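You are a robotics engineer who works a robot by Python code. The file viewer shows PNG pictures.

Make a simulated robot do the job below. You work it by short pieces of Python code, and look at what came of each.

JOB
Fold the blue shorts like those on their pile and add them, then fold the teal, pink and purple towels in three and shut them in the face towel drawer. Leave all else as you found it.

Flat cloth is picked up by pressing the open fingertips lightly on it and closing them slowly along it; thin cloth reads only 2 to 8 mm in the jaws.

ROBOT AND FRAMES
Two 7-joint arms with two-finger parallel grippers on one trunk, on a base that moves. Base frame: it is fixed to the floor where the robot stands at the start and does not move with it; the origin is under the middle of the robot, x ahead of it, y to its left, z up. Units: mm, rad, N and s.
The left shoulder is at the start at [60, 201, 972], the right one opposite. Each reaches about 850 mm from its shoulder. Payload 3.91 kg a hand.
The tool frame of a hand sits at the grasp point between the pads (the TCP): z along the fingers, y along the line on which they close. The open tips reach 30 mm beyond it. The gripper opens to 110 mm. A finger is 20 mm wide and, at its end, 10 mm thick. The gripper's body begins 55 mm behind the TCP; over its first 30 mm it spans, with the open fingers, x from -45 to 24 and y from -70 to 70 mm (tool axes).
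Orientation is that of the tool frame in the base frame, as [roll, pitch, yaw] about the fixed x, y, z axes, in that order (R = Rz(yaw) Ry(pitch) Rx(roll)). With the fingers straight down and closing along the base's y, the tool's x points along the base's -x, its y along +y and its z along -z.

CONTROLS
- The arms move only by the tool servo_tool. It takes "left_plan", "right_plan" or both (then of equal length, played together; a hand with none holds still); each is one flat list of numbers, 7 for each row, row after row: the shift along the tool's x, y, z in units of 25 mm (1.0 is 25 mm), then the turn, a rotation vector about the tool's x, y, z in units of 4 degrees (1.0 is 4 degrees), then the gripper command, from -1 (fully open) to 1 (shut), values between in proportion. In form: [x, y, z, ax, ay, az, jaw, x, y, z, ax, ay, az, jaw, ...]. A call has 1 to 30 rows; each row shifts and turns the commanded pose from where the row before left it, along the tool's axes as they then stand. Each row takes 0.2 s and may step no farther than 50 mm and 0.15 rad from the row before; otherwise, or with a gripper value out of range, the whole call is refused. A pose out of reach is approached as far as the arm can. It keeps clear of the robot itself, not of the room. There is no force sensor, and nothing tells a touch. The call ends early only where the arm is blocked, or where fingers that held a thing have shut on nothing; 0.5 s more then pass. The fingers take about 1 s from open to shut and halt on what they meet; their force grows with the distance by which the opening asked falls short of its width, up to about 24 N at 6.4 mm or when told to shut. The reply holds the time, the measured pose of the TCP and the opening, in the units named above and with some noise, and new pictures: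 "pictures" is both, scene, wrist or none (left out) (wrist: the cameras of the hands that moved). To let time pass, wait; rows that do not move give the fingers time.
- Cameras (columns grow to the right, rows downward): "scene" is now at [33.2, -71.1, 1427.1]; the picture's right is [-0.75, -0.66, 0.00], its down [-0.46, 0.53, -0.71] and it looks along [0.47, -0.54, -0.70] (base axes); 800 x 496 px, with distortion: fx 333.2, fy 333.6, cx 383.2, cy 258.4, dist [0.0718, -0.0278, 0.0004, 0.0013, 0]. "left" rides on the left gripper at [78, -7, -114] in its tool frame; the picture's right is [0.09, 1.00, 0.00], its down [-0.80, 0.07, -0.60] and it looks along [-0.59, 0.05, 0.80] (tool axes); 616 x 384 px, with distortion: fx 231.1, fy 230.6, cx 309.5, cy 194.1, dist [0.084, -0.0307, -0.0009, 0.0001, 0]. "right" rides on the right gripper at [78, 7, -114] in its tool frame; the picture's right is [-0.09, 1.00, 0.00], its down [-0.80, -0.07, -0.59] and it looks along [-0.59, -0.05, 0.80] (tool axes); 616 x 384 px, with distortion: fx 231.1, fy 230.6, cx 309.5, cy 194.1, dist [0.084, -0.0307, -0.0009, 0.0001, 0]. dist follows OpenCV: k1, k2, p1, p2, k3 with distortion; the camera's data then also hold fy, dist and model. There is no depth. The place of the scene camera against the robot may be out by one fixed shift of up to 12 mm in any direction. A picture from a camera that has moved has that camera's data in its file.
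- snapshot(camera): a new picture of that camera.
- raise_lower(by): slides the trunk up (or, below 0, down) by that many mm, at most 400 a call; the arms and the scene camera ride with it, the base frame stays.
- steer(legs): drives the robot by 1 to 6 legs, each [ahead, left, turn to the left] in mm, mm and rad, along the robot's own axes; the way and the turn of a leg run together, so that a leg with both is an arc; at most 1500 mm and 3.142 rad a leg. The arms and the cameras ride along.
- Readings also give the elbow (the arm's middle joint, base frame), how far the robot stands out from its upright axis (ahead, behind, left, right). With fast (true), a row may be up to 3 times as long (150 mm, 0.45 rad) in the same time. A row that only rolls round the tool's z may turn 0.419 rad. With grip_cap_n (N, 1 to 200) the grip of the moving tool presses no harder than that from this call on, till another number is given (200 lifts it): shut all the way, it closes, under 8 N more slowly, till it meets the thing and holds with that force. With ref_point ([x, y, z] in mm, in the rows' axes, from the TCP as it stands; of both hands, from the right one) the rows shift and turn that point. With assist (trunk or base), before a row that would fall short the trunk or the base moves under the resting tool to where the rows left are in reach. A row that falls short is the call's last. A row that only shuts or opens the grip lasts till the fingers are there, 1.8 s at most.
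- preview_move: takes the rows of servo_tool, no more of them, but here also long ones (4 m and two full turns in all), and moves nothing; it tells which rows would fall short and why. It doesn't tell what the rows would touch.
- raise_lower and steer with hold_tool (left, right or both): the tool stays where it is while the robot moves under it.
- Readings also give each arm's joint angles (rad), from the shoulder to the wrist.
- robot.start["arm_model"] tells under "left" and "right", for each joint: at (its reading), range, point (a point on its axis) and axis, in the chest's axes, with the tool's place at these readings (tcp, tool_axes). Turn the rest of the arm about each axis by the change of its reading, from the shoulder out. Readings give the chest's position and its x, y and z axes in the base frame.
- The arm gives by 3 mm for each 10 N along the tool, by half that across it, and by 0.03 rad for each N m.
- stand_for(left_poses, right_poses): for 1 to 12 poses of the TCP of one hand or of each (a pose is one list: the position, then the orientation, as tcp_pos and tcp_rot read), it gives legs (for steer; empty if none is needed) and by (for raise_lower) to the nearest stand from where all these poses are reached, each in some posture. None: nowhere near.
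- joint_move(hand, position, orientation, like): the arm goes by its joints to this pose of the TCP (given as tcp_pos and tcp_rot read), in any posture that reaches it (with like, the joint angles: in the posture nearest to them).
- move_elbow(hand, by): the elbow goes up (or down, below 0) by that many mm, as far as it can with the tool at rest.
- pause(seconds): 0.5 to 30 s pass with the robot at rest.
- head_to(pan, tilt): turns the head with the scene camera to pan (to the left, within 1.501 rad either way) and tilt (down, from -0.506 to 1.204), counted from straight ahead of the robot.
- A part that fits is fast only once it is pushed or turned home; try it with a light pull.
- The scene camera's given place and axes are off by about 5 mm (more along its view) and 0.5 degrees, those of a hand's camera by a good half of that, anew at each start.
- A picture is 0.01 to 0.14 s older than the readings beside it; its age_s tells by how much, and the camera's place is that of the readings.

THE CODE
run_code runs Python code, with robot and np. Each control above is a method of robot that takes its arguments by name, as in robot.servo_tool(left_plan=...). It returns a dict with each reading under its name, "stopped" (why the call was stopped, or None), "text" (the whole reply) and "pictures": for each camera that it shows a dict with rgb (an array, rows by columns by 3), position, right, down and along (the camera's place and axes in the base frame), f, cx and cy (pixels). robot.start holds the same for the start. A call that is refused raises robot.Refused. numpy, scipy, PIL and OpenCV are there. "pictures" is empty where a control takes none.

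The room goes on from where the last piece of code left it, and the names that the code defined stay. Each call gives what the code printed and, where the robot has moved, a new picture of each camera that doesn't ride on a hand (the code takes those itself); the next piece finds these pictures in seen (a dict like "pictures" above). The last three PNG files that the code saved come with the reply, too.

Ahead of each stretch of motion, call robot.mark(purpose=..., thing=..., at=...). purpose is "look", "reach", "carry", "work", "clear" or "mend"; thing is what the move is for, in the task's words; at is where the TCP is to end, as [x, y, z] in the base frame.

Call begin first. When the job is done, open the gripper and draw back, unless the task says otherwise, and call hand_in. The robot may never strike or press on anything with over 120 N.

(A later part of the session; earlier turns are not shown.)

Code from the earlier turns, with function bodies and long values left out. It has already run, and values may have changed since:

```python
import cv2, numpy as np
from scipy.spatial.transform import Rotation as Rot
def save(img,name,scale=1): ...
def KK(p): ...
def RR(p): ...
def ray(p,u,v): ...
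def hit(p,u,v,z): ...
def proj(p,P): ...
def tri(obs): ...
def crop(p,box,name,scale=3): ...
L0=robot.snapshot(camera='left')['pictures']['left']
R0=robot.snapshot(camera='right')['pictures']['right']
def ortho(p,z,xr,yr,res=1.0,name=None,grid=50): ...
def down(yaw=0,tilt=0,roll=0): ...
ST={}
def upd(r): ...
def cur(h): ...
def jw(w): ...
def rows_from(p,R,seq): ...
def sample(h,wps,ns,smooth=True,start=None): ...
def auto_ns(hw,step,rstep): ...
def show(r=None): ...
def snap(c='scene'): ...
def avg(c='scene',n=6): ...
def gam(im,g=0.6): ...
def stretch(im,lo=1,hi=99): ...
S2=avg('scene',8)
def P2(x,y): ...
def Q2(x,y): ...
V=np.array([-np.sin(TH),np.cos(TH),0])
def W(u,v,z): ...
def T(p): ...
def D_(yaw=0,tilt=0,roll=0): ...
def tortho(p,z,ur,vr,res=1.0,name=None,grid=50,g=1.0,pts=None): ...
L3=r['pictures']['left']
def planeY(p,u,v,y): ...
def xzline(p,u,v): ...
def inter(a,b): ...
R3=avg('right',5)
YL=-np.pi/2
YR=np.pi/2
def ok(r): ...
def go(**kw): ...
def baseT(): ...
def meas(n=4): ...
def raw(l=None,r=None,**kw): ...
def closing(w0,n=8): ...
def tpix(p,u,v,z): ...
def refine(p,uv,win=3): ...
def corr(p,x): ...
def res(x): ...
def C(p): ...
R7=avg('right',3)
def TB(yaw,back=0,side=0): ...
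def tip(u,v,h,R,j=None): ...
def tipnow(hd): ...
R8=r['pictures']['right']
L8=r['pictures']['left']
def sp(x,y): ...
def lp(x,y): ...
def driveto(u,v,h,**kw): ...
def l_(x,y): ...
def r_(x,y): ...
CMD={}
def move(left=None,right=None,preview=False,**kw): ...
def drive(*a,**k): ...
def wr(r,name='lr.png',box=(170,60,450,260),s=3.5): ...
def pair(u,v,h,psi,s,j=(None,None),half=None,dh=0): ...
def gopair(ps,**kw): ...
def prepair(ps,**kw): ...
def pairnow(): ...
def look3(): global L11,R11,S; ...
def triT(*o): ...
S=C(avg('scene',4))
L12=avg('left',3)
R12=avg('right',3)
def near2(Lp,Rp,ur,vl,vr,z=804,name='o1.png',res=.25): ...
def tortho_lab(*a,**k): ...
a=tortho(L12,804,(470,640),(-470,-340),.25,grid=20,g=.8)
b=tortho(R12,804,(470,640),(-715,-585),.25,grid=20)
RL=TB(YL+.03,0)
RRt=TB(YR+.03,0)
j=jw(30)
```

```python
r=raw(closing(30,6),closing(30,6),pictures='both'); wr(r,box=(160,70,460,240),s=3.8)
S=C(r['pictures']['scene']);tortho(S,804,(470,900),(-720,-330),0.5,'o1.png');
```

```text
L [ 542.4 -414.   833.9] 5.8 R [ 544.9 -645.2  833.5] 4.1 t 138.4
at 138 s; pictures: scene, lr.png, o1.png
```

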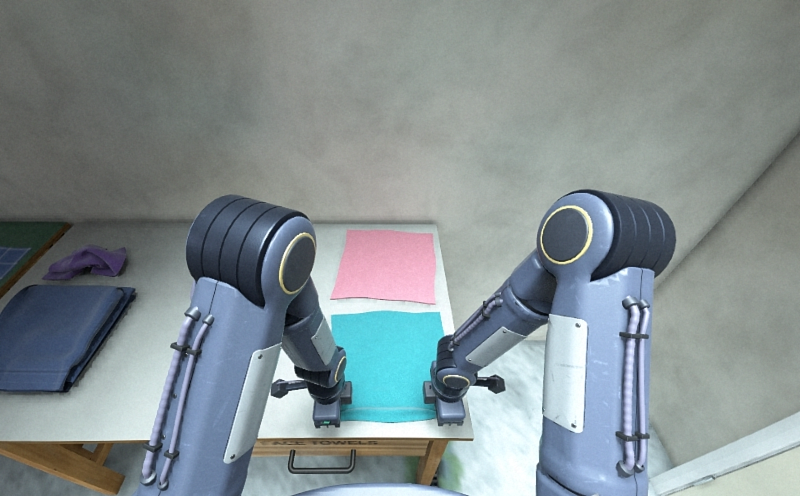

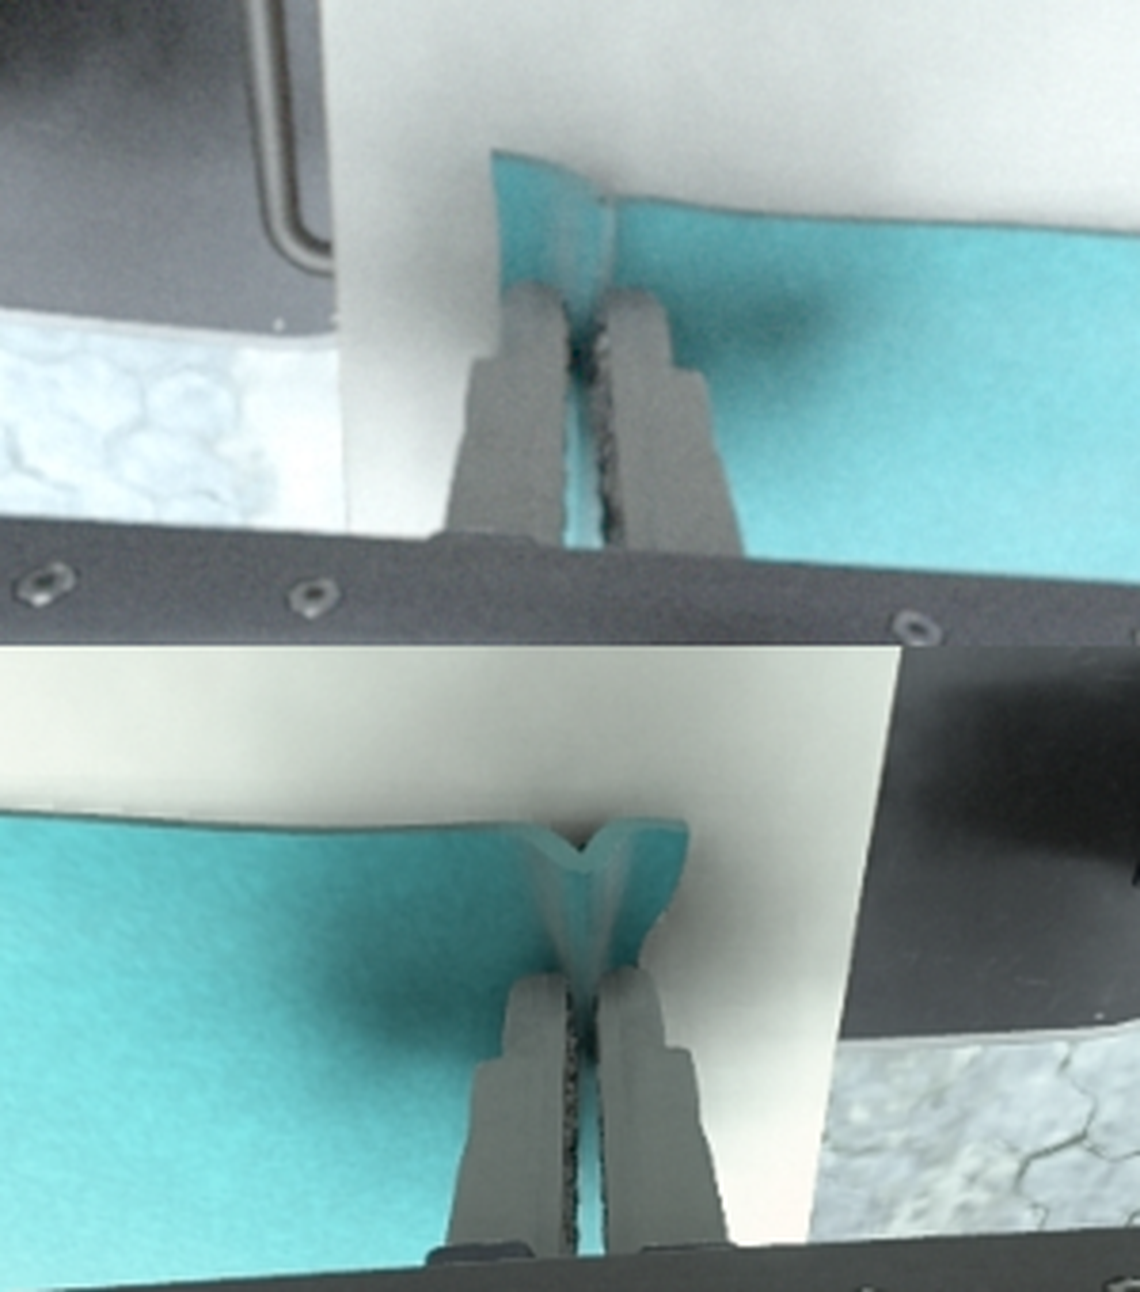

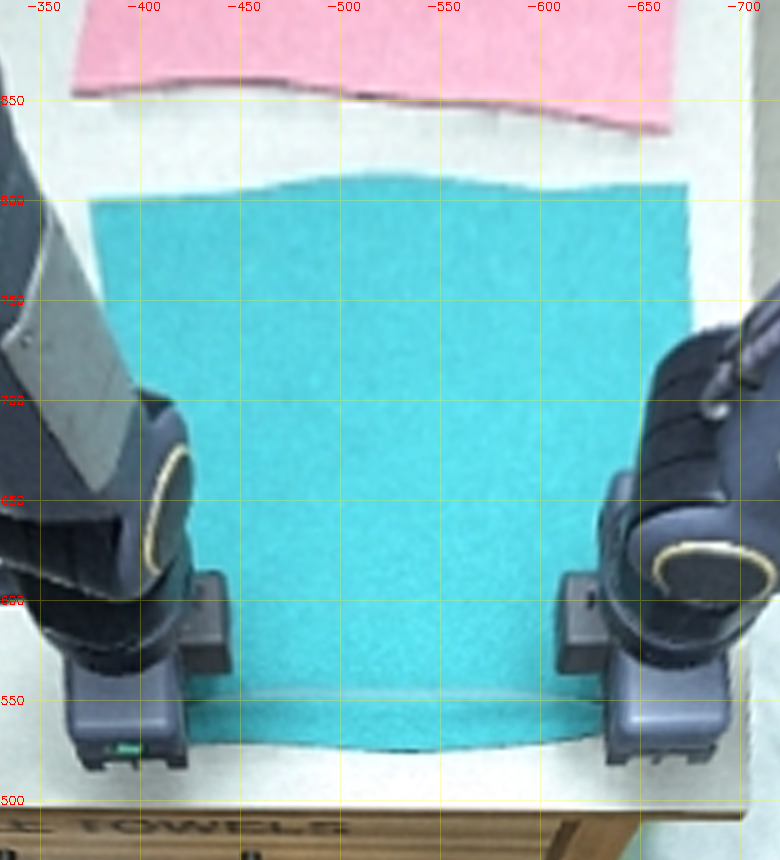

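```python
robot.mark(purpose="work", thing="teal towel, fold near third", at=list(map(float,W(657,-412,842))))
def two(seq,vl,vr,yaw=0,du=0):
    Lw=[tip(u-du,vl,h,TB(YL+yaw,b),j) for u,h,b,j in seq];Rw=[tip(u+du,vr,h,TB(YR+yaw,b),j) for u,h,b,j in seq]
    return dict(left=Lw,right=Rw)
seq=[(552,35,.12,None),(577,57,.28,None),(607,62,.42,None),(639,45,.52,None),(657,13,.55,None)]
r=go(**two(seq,-412,-644,.02,1.5),ns=[2,2,2,2,3],pictures='both'); print(tipnow('left'),tipnow('right'))
wr(r,box=(110,40,510,240),s=3)
S=C(r['pictures']['scene']);tortho(S,806,(470,900),(-720,-330),0.5,'o1.png');
```

```text
preview 11 : every row is in reach
left at [ 574.6 -539.5  840.5] err [ 0.3 -0.6  0.9] rerr 0.006 w 5.4
right at [ 531.  -766.2  839.1] err [ 0.5  0.5 -0.5] rerr 0.005 w 3.9
[ 656.  -412.5   13.8] [ 658.9 -643.4   12.5]
at 142 s; pictures: scene, lr.png, o1.png
```

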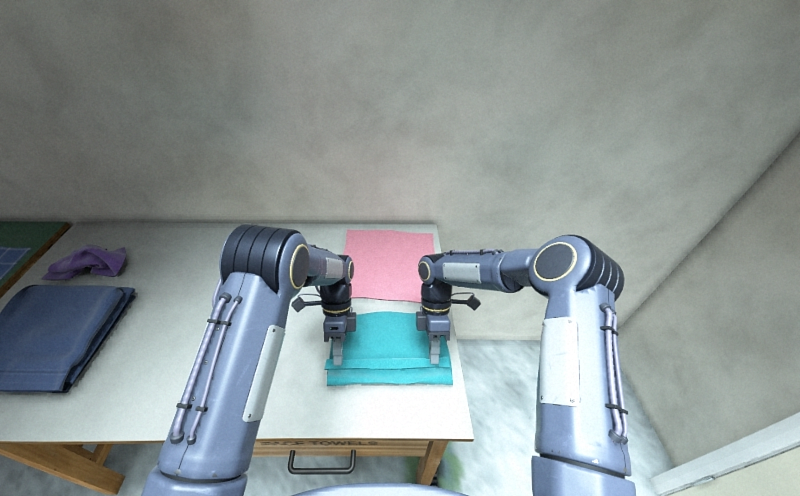

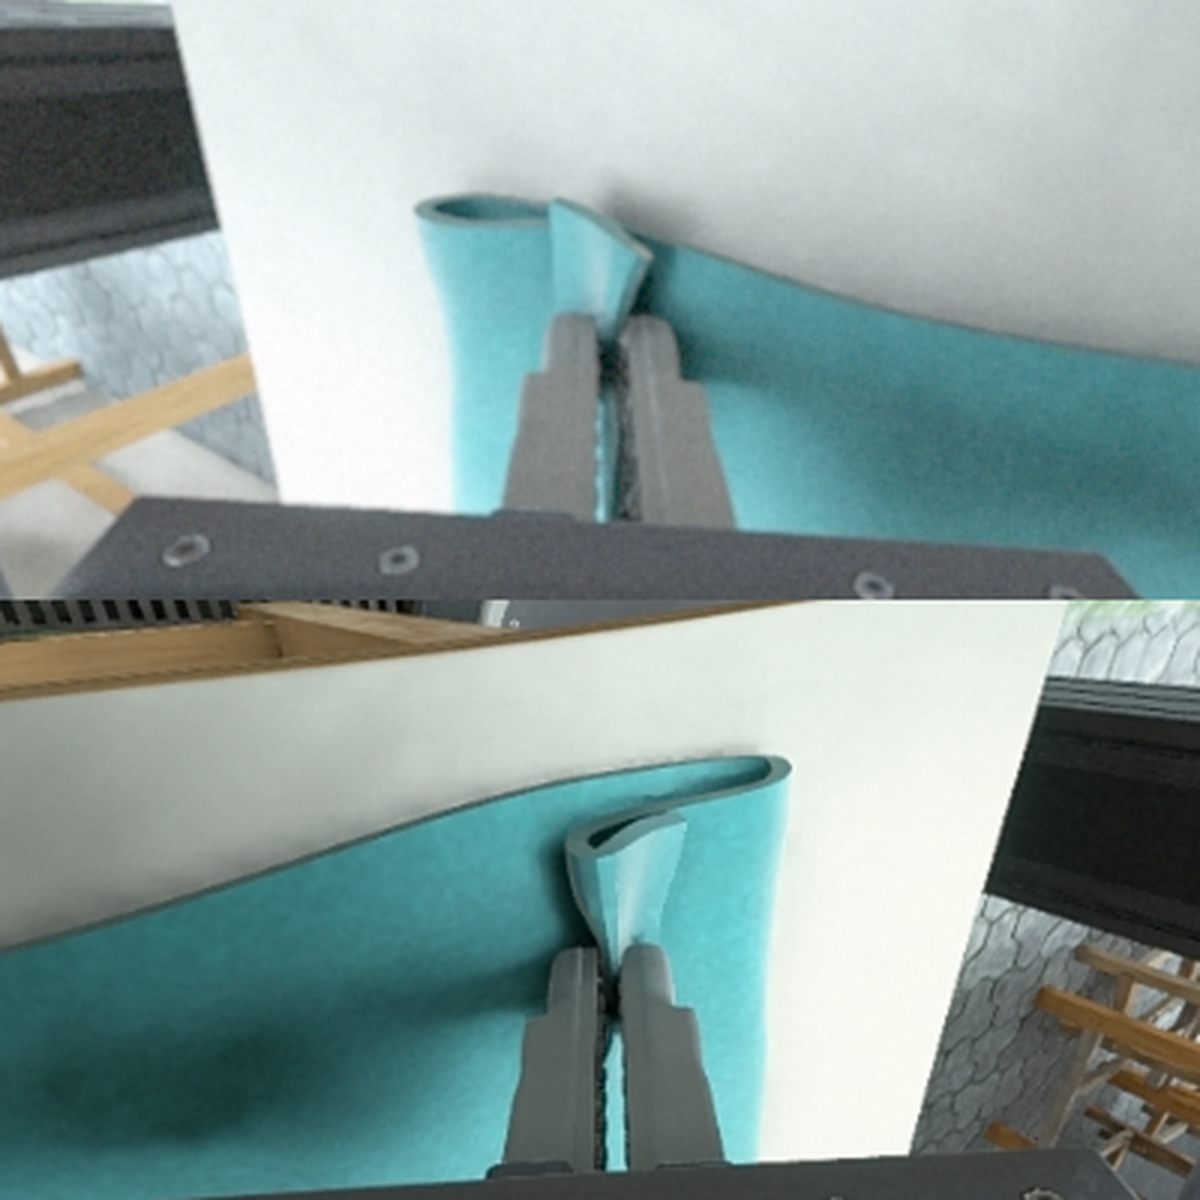

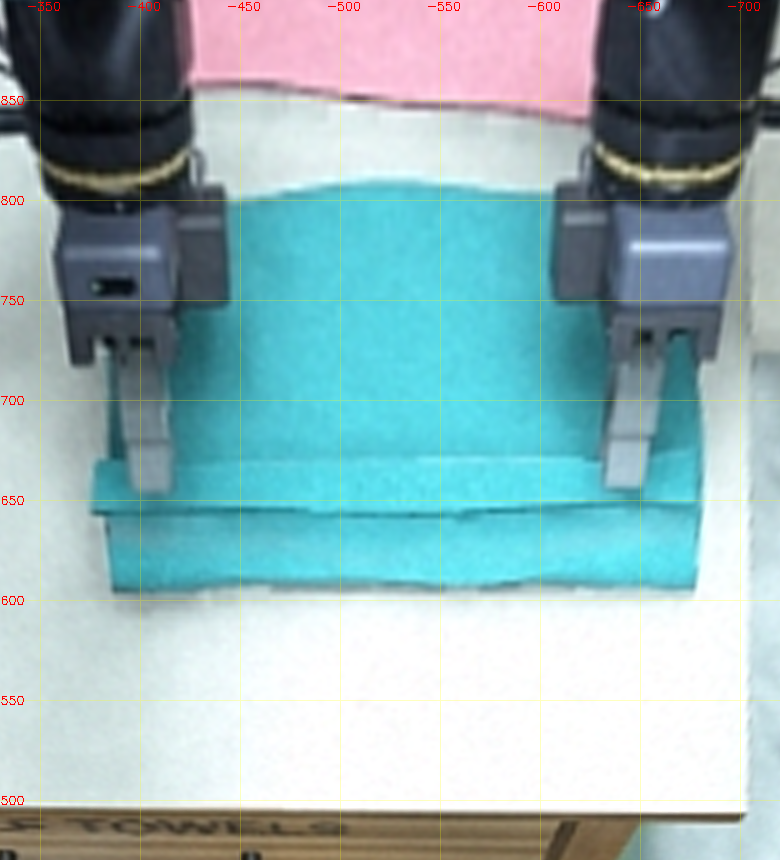

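```python
seq=[(661,19,.5,jw(26))]
r=go(**two(seq,-412,-644,.02,1.5),ns=[3],pictures='both'); print(tipnow('left'),tipnow('right'))
wr(r,box=(110,40,510,240),s=3)
S=C(r['pictures']['scene']);tortho(S,806,(470,900),(-720,-330),0.5,'o1.png');
```

```text
preview 3 : every row is in reach
left at [ 576.5 -540.2  846.7] err [-0.5 -0.8  0.4] rerr 0.001 w 25.8
right at [ 533.5 -767.   845.4] err [ 0.4  0.2 -0.9] rerr 0.008 w 25.8
[ 659.2 -412.9   19.4] [ 662.6 -643.7   18.2]
at 143 s; pictures: scene, lr.png, o1.png
```

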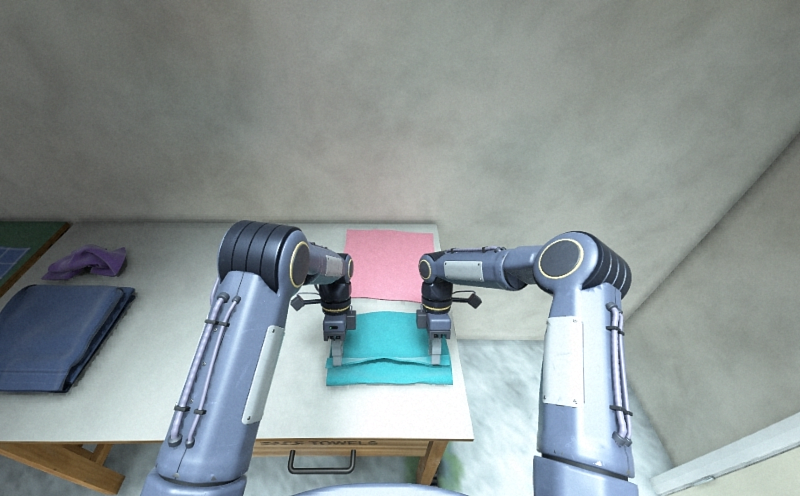

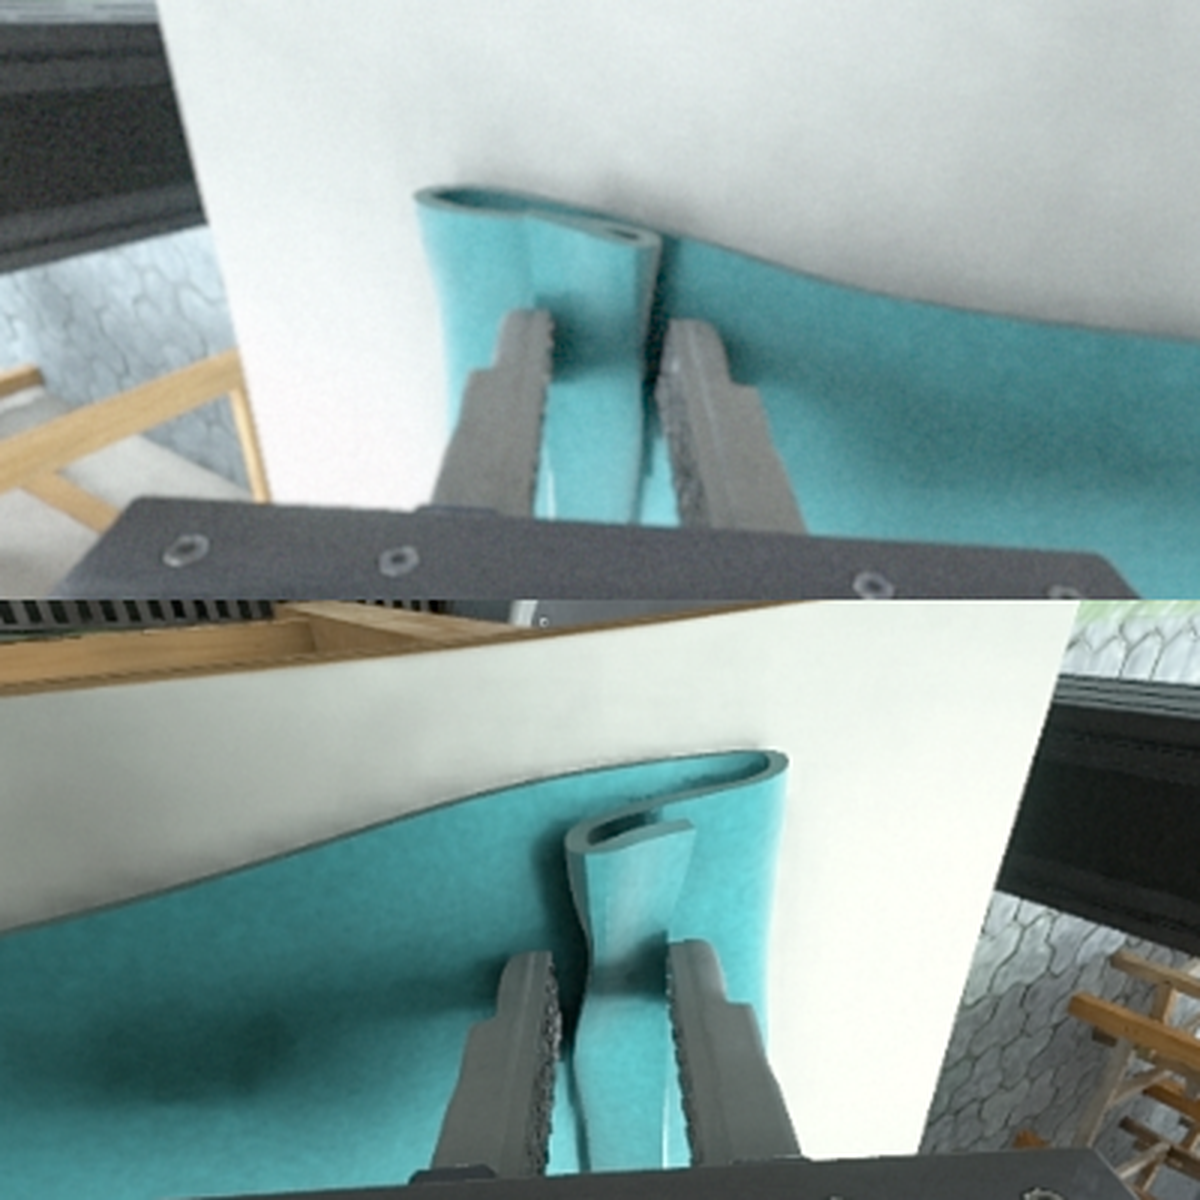

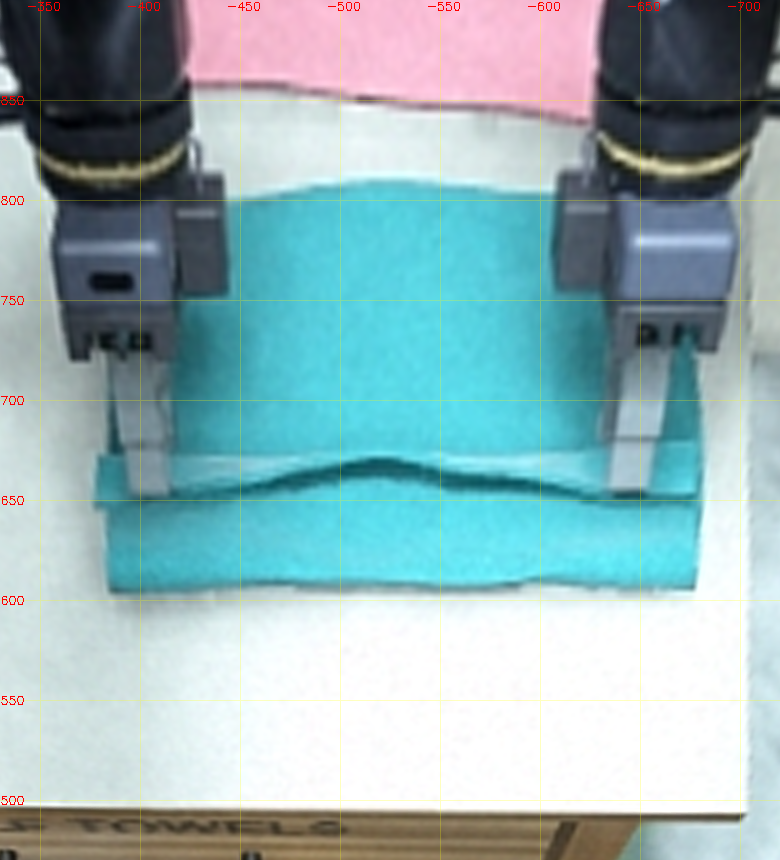

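```python
robot.mark(purpose="reach", thing="teal towel, far edge", at=list(map(float,W(779,-412,832))))
seq=[(684,14,.3,None),(716,9,.08,None),(742,12,0,jw(30)),(778,24,0,jw(30))]
r=go(**two(seq,-412,-642,.02,1.5),ns=[2,3,2,2],pictures='both'); print(tipnow('left'),tipnow('right'))
wr(r,box=(10,40,610,240),s=2.2)
S=C(r['pictures']['scene']);tortho(S,806,(470,900),(-720,-330),0.5,'o1.png')
def edge2(r,ur,vl,vr,z=803.5,name='o2.png',res=.3):
    a=tortho(r['pictures']['left'],z,ur,(vl-50,vl+70),res,grid=20,g=.8);b=tortho(r['pictures']['right'],z,ur,(vr-70,vr+50),res,grid=20)
    save(np.hstack([a,b]),name)
edge2(r,(590,850),-412,-642)
```

```text
preview 9 : every row is in reach
left at [ 677.5 -560.9  856.3] err [ 0.  -0.8  1.3] rerr 0.003 w 29.9
right at [ 634.8 -784.9  853.9] err [ 0.7  1.1 -1.1] rerr 0.005 w 29.9
[ 776.7 -412.7   25.3] [ 780.  -640.8   22.9]
at 146 s; pictures: scene, lr.png, o1.png, o2.png
```

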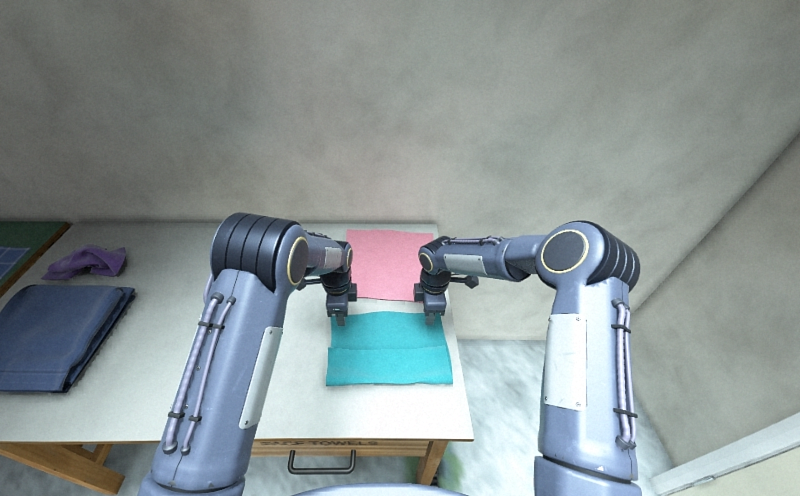

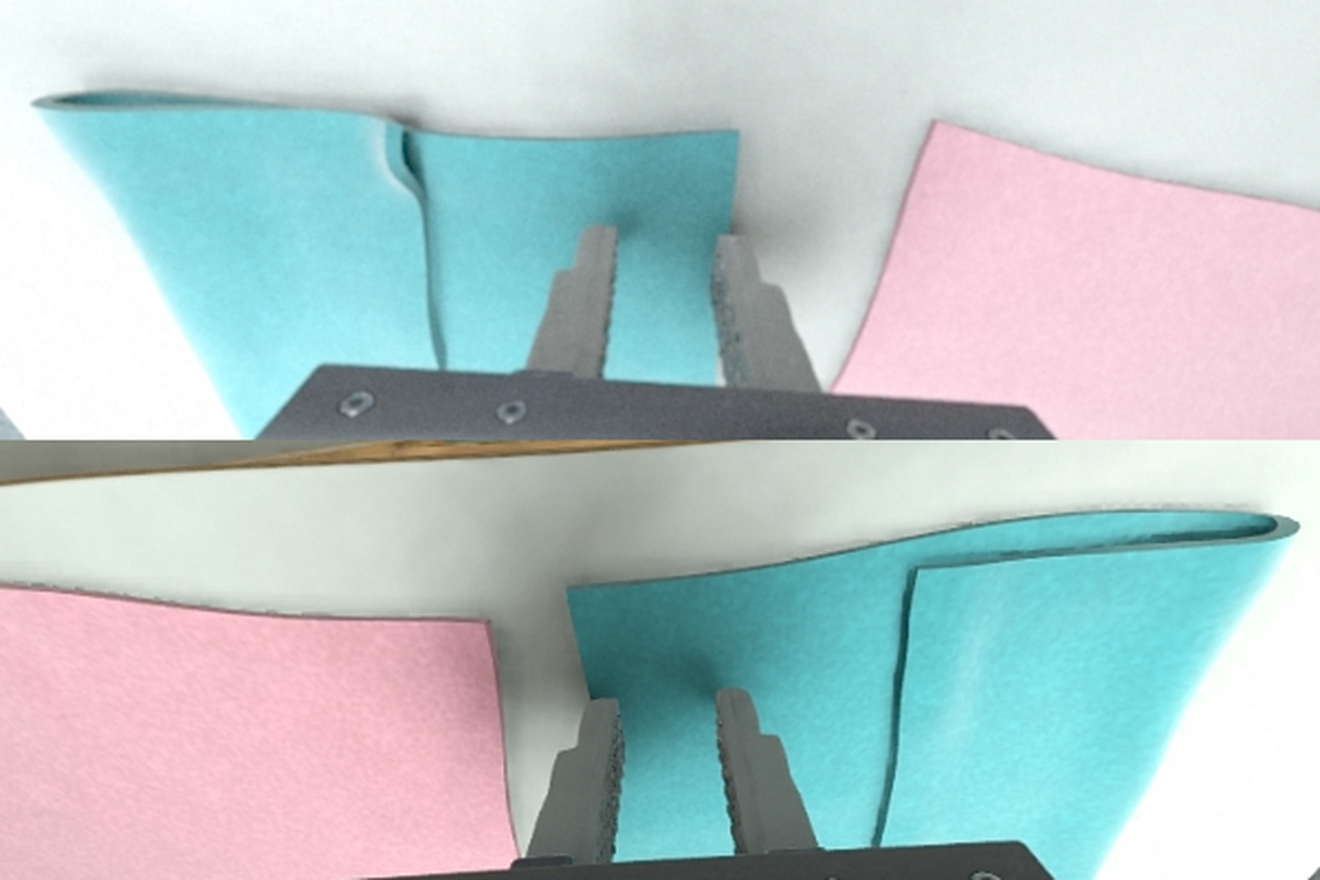

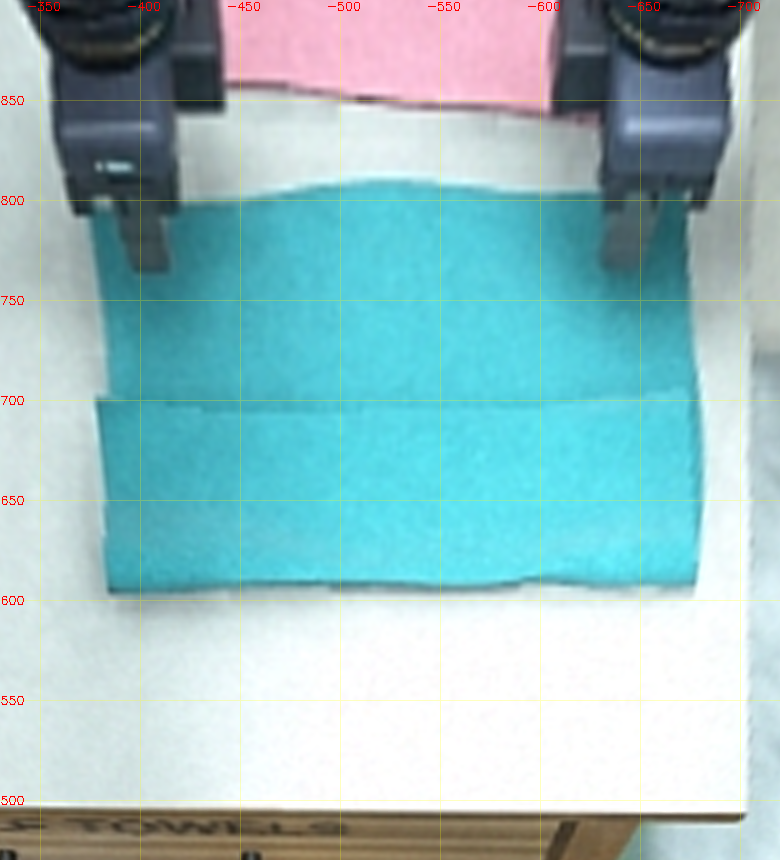

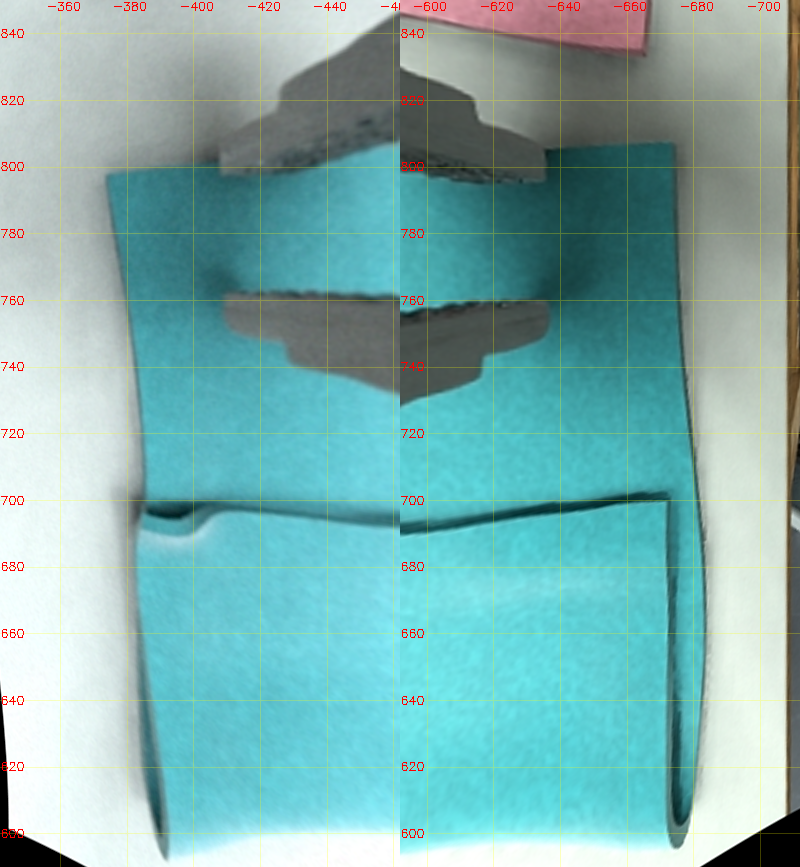

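```python
CMD.clear()
def pinch2(ul,vl,ur,vr,yaw,h=-0.3,w=30):
    RL=TB(YL+yaw,0);RRt=TB(YR+yaw,0); j=jw(w)
    go(left=[tip(ul,vl,h+8,RL,j),tip(ul,vl,h,RL,j)],right=[tip(ur,vr,h+8,RRt,j),tip(ur,vr,h,RRt,j)],ns=[2,2],quiet=True)
    print('pressed',tipnow('left'),tipnow('right'))
    r=raw(closing(w,6),closing(w,6),pictures='both'); return r
r=pinch2(777,-410,782,-640,.02)
wr(r,box=(10,40,610,240),s=2.2)
S=C(r['pictures']['scene']);tortho(S,806,(470,900),(-720,-330),0.5,'o1.png');
```

```text
preview 4 : every row is in reach
pressed [ 776.9 -410.3    2.4] [ 781.5 -639.9    2.2]
L [ 776.6 -410.4  833.4] 4.2 R [ 782.  -640.1  833.4] 5.3 t 154.1
at 154 s; pictures: scene, lr.png, o1.png
```

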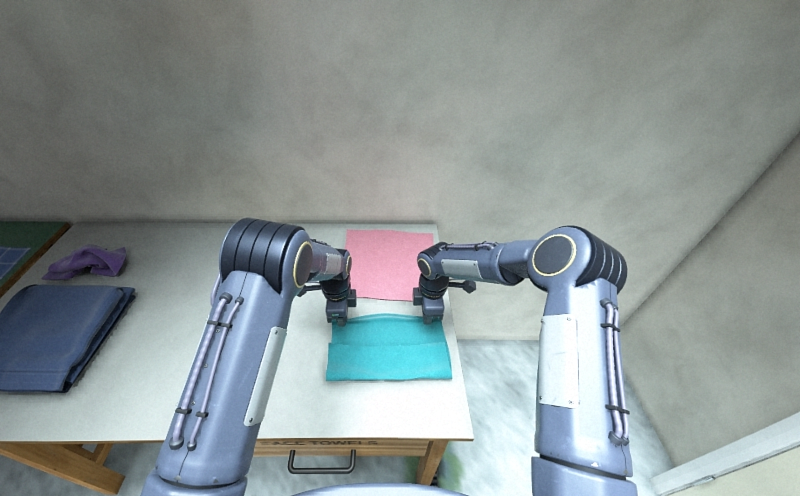

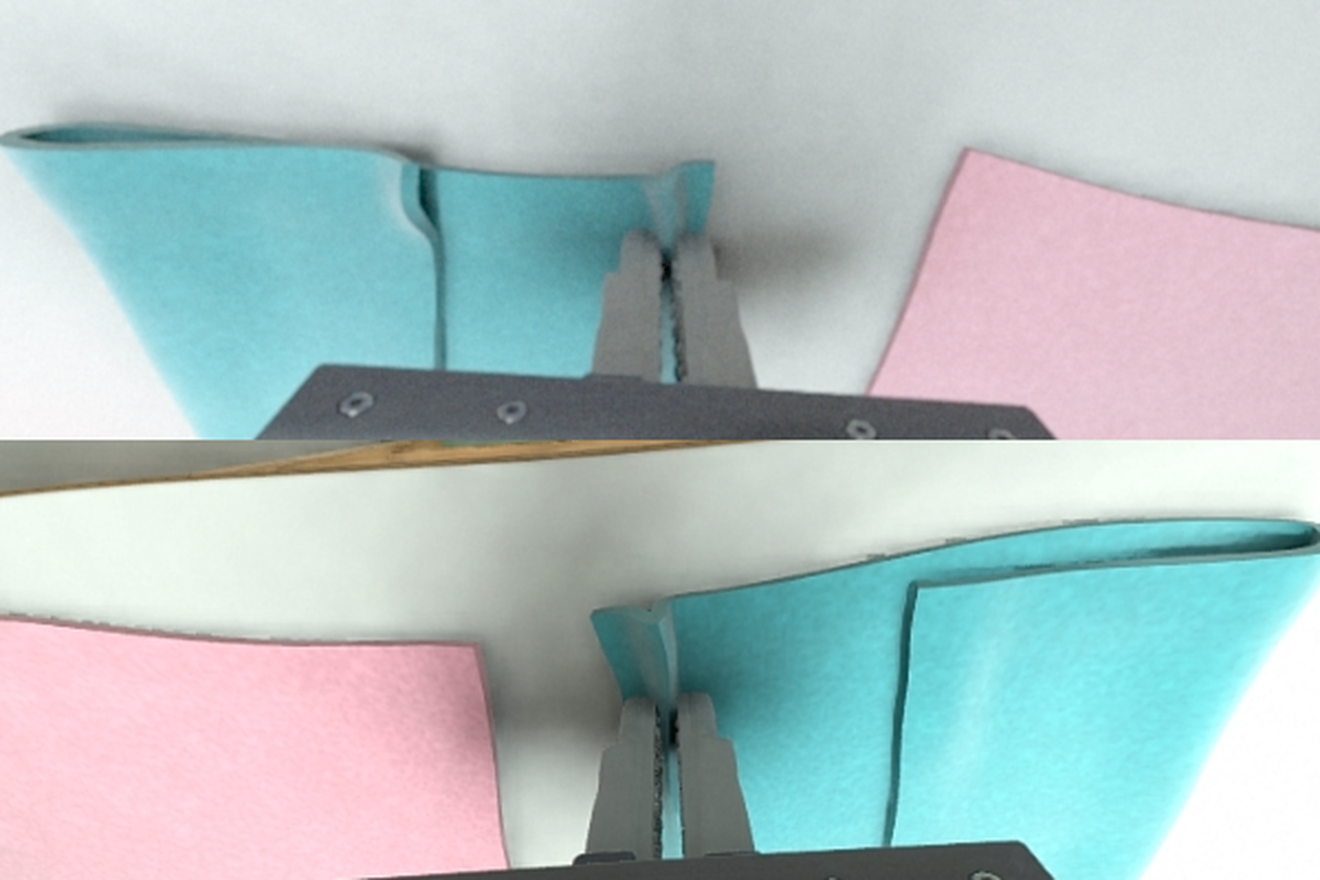

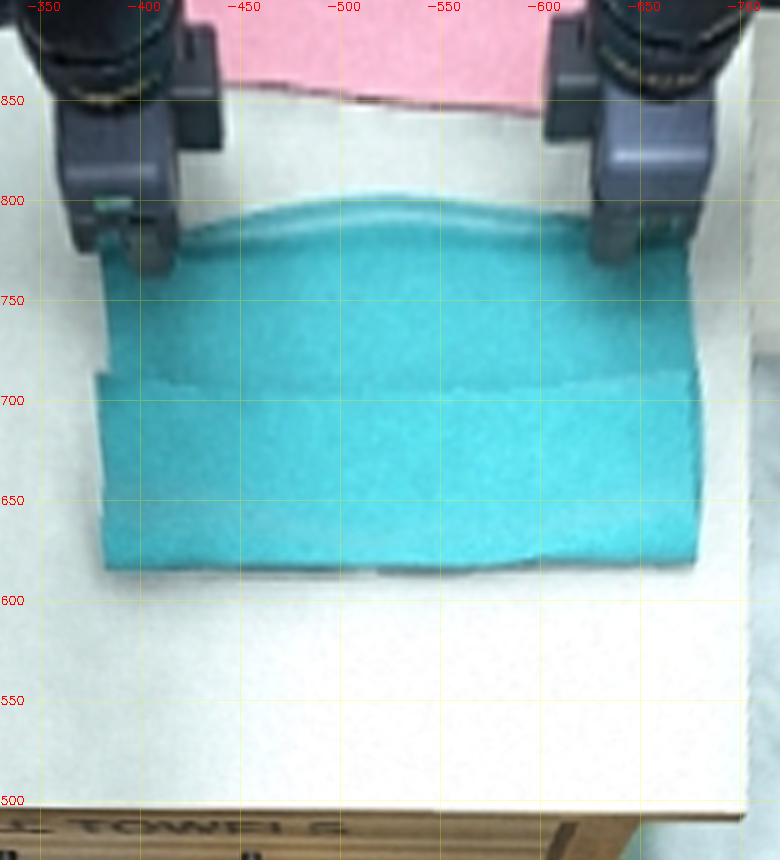

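```python
robot.mark(purpose="work", thing="teal towel, fold far third", at=list(map(float,W(662,-411,845))))
seq=[(770,35,-.12,None),(745,57,-.28,None),(714,63,-.42,None),(681,47,-.52,None),(661,17,-.55,None)]
r=go(**two(seq,-411,-641,.02,2),ns=[2,2,2,2,3],pictures='both'); print(tipnow('left'),tipnow('right'))
wr(r,box=(110,40,510,240),s=2.5,name='a.png')
seq=[(657,22,-.5,jw(26)),(634,19,-.3,None),(602,17,-.08,None),(580,22,0,None),(575,70,0,None)]
r=go(**two(seq,-411,-641,.02,2),ns=[3,2,3,2,2],pictures='both')
wr(r,box=(10,20,610,220),s=2.2)
S=C(avg('scene',3));tortho(S,810,(470,900),(-720,-330),0.5,'o1.png');
```

```text
preview 11 : every row is in reach
left at [ 547.8 -532.3  842.6] err [ 0.6 -0.  -1. ] rerr 0.002 w 4.1
right at [ 504.5 -758.5  844.3] err [-0.3 -0.2  0.7] rerr 0.004 w 5.1
[ 659.6 -410.9   16.1] [ 662.7 -641.3   17.7]
preview 12 : every row is in reach
left at [ 478.2 -517.2  899.9] err [-0.2  0.9 -1.1] rerr 0.005 w 26.4
right at [ 435.1 -743.7  901.7] err [-0.8  0.5  0.7] rerr 0.003 w 25.8
at 161 s; pictures: scene, a.png, lr.png, o1.png
```

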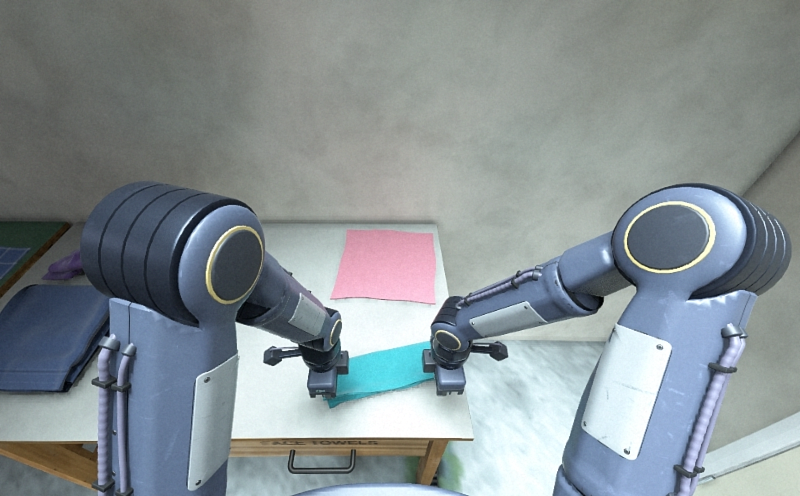

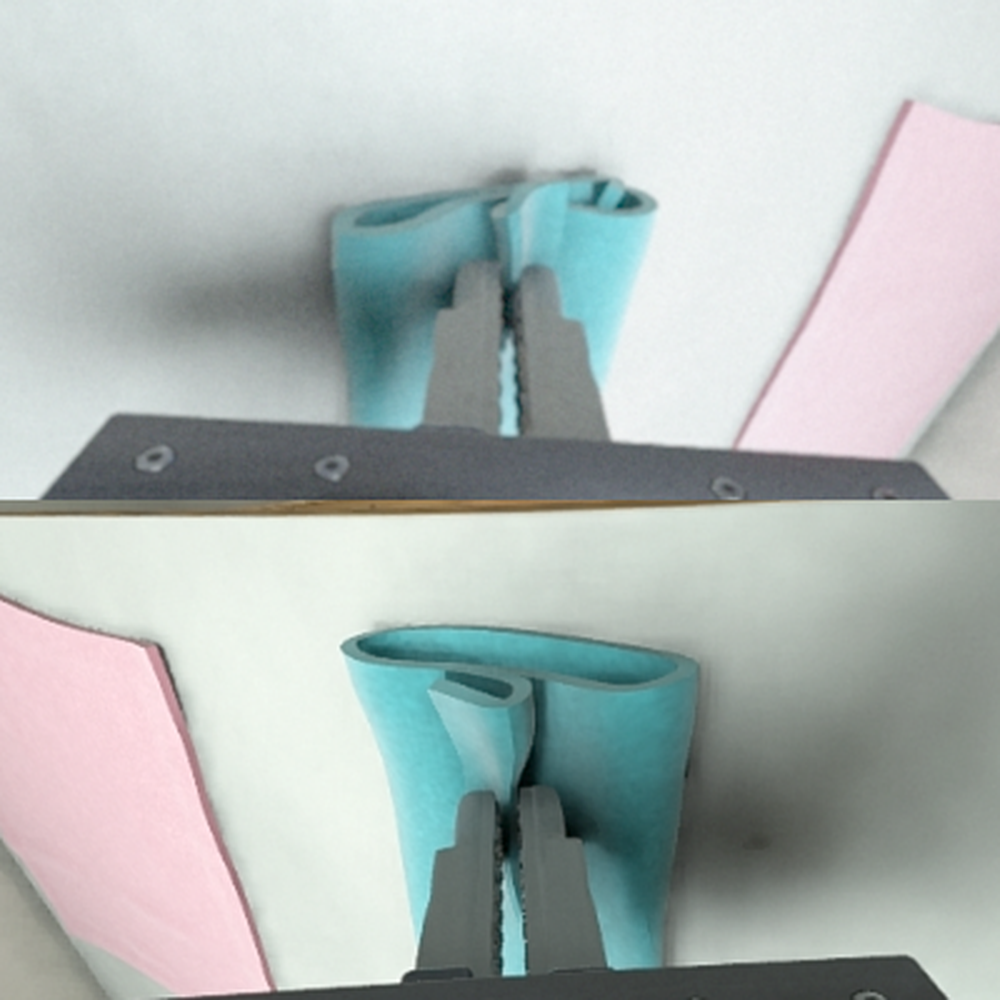

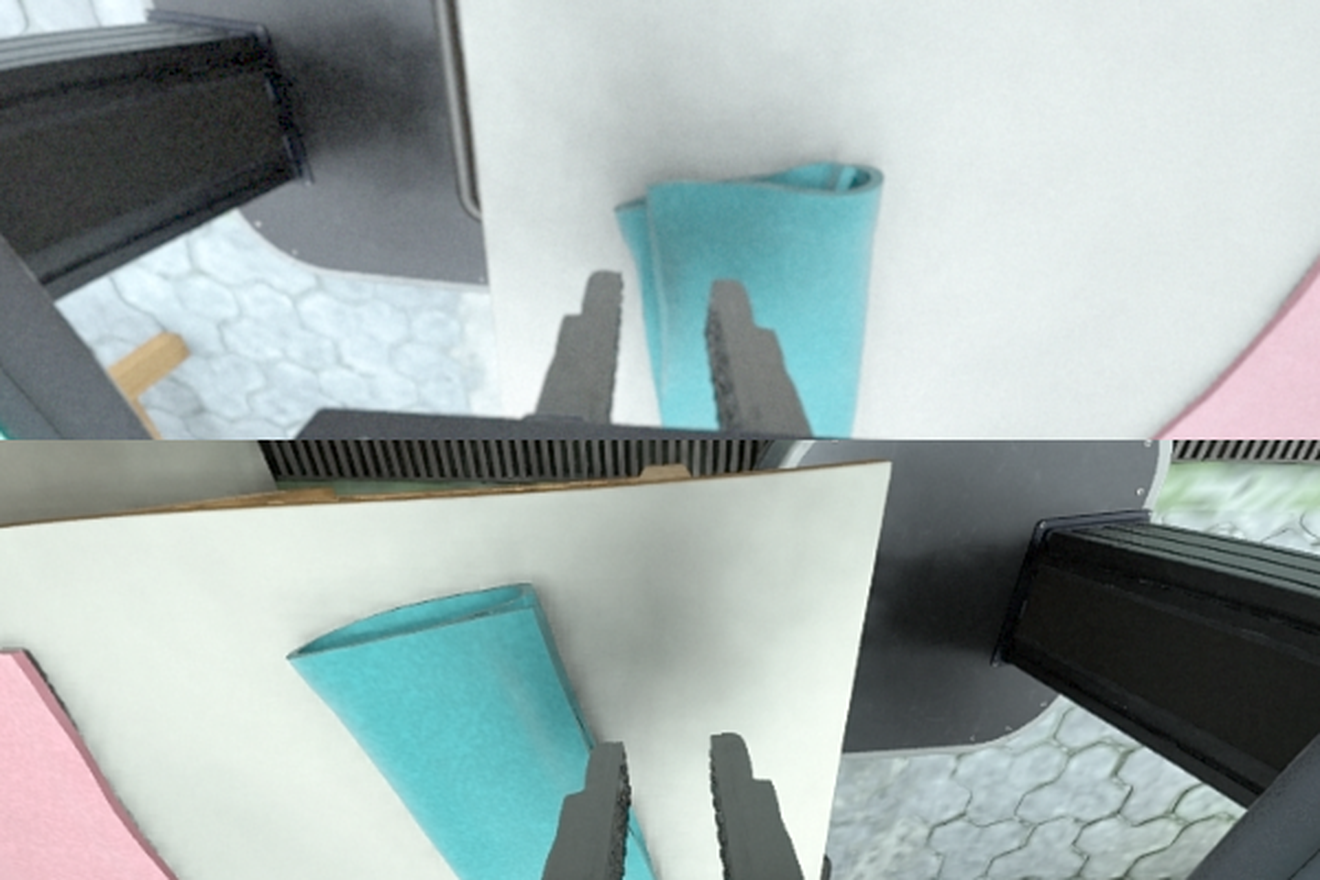

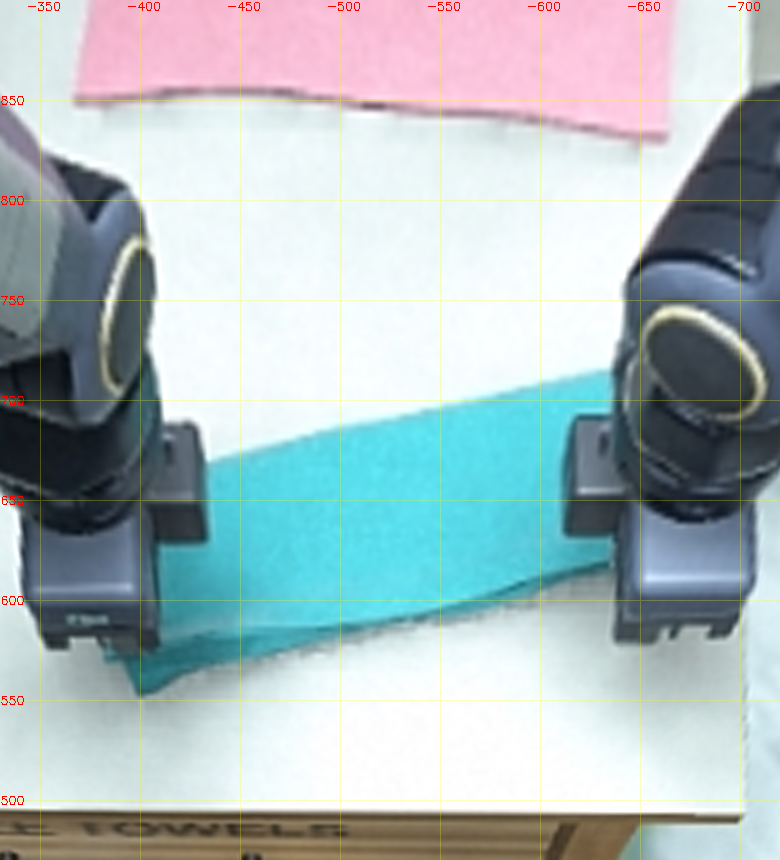

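```python
S=C(avg('scene',4));L13=avg('left',3);R13=avg('right',3)
save(np.ascontiguousarray(S['rgb'][420:496,190:470]),'a.png',4.8)
save(np.ascontiguousarray(R0['rgb'][140:240,60:390]),'b.png',4)
save(np.ascontiguousarray(S2['rgb'][350:430,455:700]),'c.png',5.4)
```

```text
at 161 s; pictures: a.png, b.png, c.png
```

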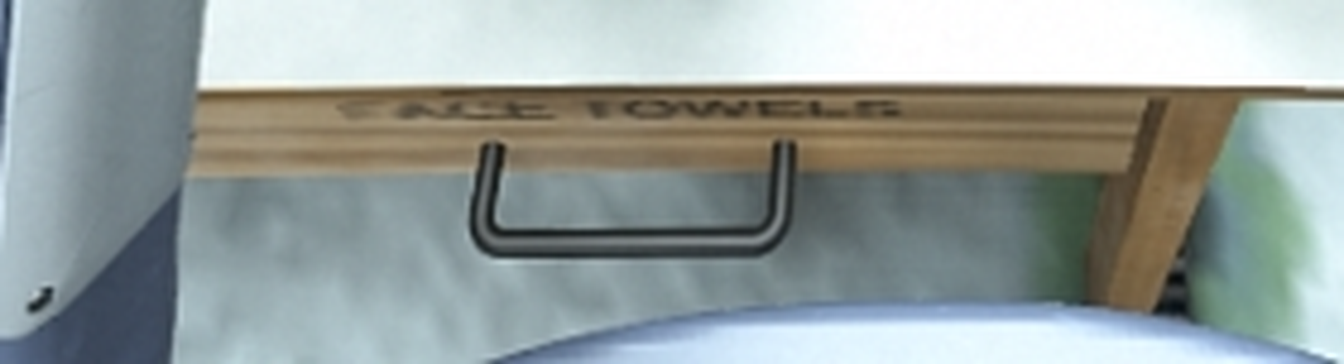

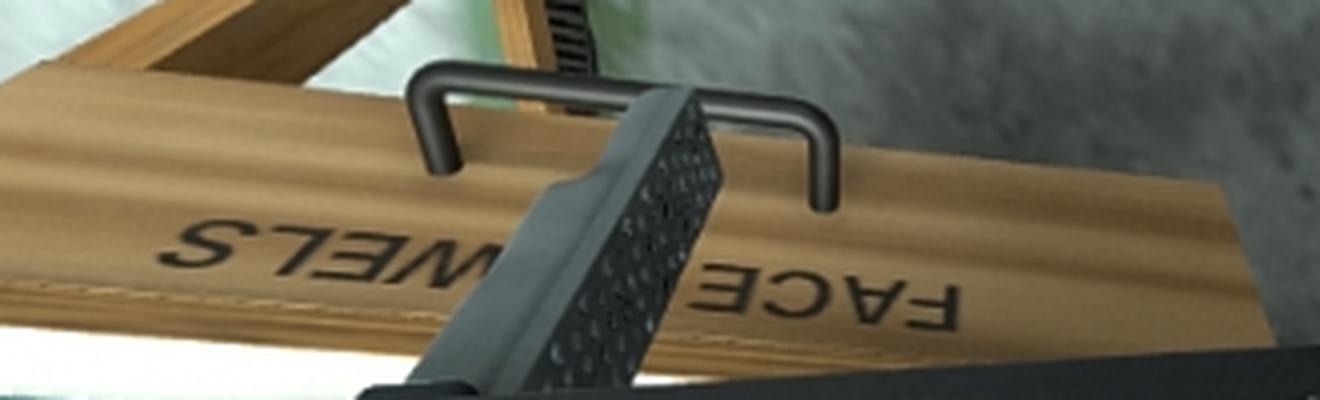

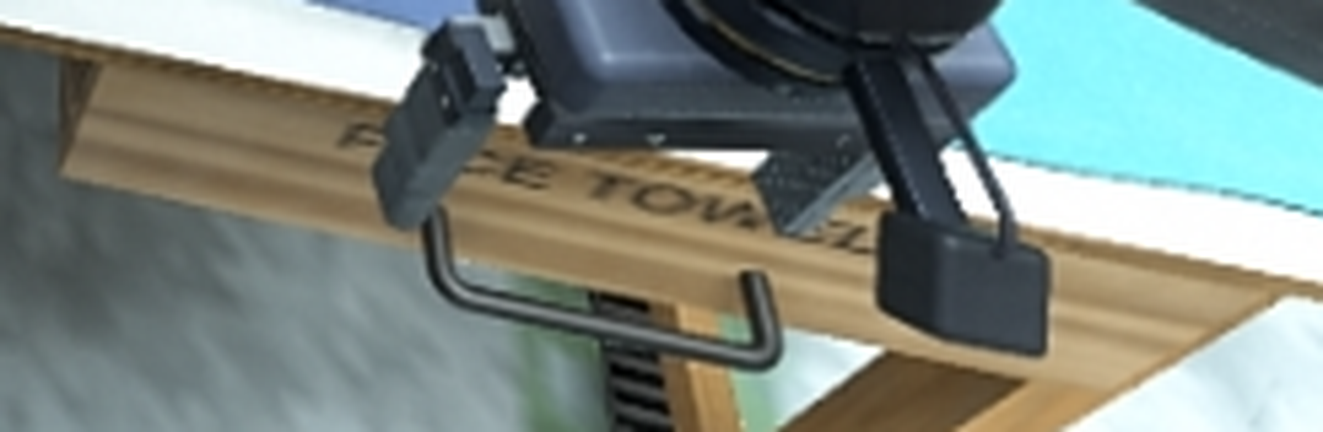

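```python
a_=lambda x,y:(S,190+x/4.8-.5,420+y/4.8-.5); b_=lambda x,y:(R0,60+x/4-.5,140+y/4-.5); c_=lambda x,y:(C(S2),455+x/5.4-.5,350+y/5.4-.5)
def triZ(*o):
    X,e=tri(list(o)); return np.round(T(X),1),e
print('post L',triZ(a_(492,148),b_(824,203),c_(432,212)))
print('post R',triZ(a_(785,146),b_(445,165),c_(752,276)))
print('bend L',triZ(a_(487,237),b_(816,122),c_(447,288)))
print('bend R',triZ(a_(775,235),b_(428,83),c_(762,348)))
print('front BL',triZ(b_(1219,185),c_(62,176),(L0,128.5,97)))
print('front BR',triZ(a_(1130,170),b_(42,62),c_(1110,390)))
for hd in('left','right'):
    for nm,R_ in(('horizontal',Rot.from_rotvec(V*-1.2)*D_(YR if hd=='right' else YL)),('down',D_(YR if hd=='right' else YL))):
        pass
```

```text
post L (array([ 501.7, -306.3,  699.4]), [array([-0.2,  0. ]), array([ 0.8, -1.7]), array([ 0.7, -1. ])])
post R (array([ 501.6, -445.8,  698.3]), [array([-0.4, -0.3]), array([ 0.2, -1.8]), array([ 0.6, -0.8])])
bend L (array([ 467.5, -309.9,  695.5]), [array([-0.2, -0.4]), array([ 0.8, -2. ]), array([ 0.7, -0.8])])
bend R (array([ 467. , -443.1,  698.2]), [array([-0.6, -1. ]), array([ 0.6, -1.9]), array([ 1. , -0.2])])
front BL (array([ 501.8, -140. ,  657. ]), [array([ 1., -2.]), array([ 0.6, -0.4]), array([-0. ,  2.3])])
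front BR (array([ 504. , -616.1,  651.1]), [array([-0.4, -0.7]), array([-1.3, -2.3]), array([-0.2, -0.9])])
at 161 s; pictures: none, as the robot has not moved
```

```python
def inrobot(p,b):
    Rz=Rot.from_euler('z',-b[2]); q=dict(p); q['position']=Rz.apply(np.array(p['position'])-[b[0],b[1],0])
    for k in('right','down','along'): q[k]=Rz.apply(p[k])
    return q
R3r=inrobot(R3,(-1.6,2,-0.002));R8r=inrobot(R8,(303.3,-100.5,0.003));R5r=inrobot(R7,(58.6,-46.2,0.003));R13r=inrobot(R13,ST['robot x, y, heading']);L13r=inrobot(L13,ST['robot x, y, heading'])
R12r=inrobot(R12,ST['robot x, y, heading']);L12r=inrobot(L12,ST['robot x, y, heading']);L3r=inrobot(L3,(-1.6,2,-0.002));L8r=inrobot(L8,(303.3,-100.5,0.003))
# carve: points of the mid-plane that any picture shows as floor are free
ims=[]
for p in(R8r,R3r,L8r,L12r):
    im=cv2.resize(gam(p['rgb'],.7),None,fx=1.1,fy=1.1)
    for z,col in((790,(255,0,0)),(820,(0,255,0)),(850,(0,0,255))):
        ys=np.linspace(-210,210,22); P=np.stack([135-45*(ys/200)**2,ys,np.full_like(ys,z)],1)
        for uv in proj(p,P)*1.1:
            if uv[0]>-500: cv2.circle(im,(int(uv[0]),int(uv[1])),2,col,-1)
    ims.append(im)
save(np.vstack([np.hstack(ims[:2]),np.hstack(ims[2:])]),'a.png')
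print(tri([(R8r,410,117),(R3r,536,86)]))
```

```text
(array([ 130.95494002, -227.64807054,  875.6297629 ]), [array([-0.2, -0. ]), array([0.2, 0.2])])
at 161 s; pictures: a.png
```

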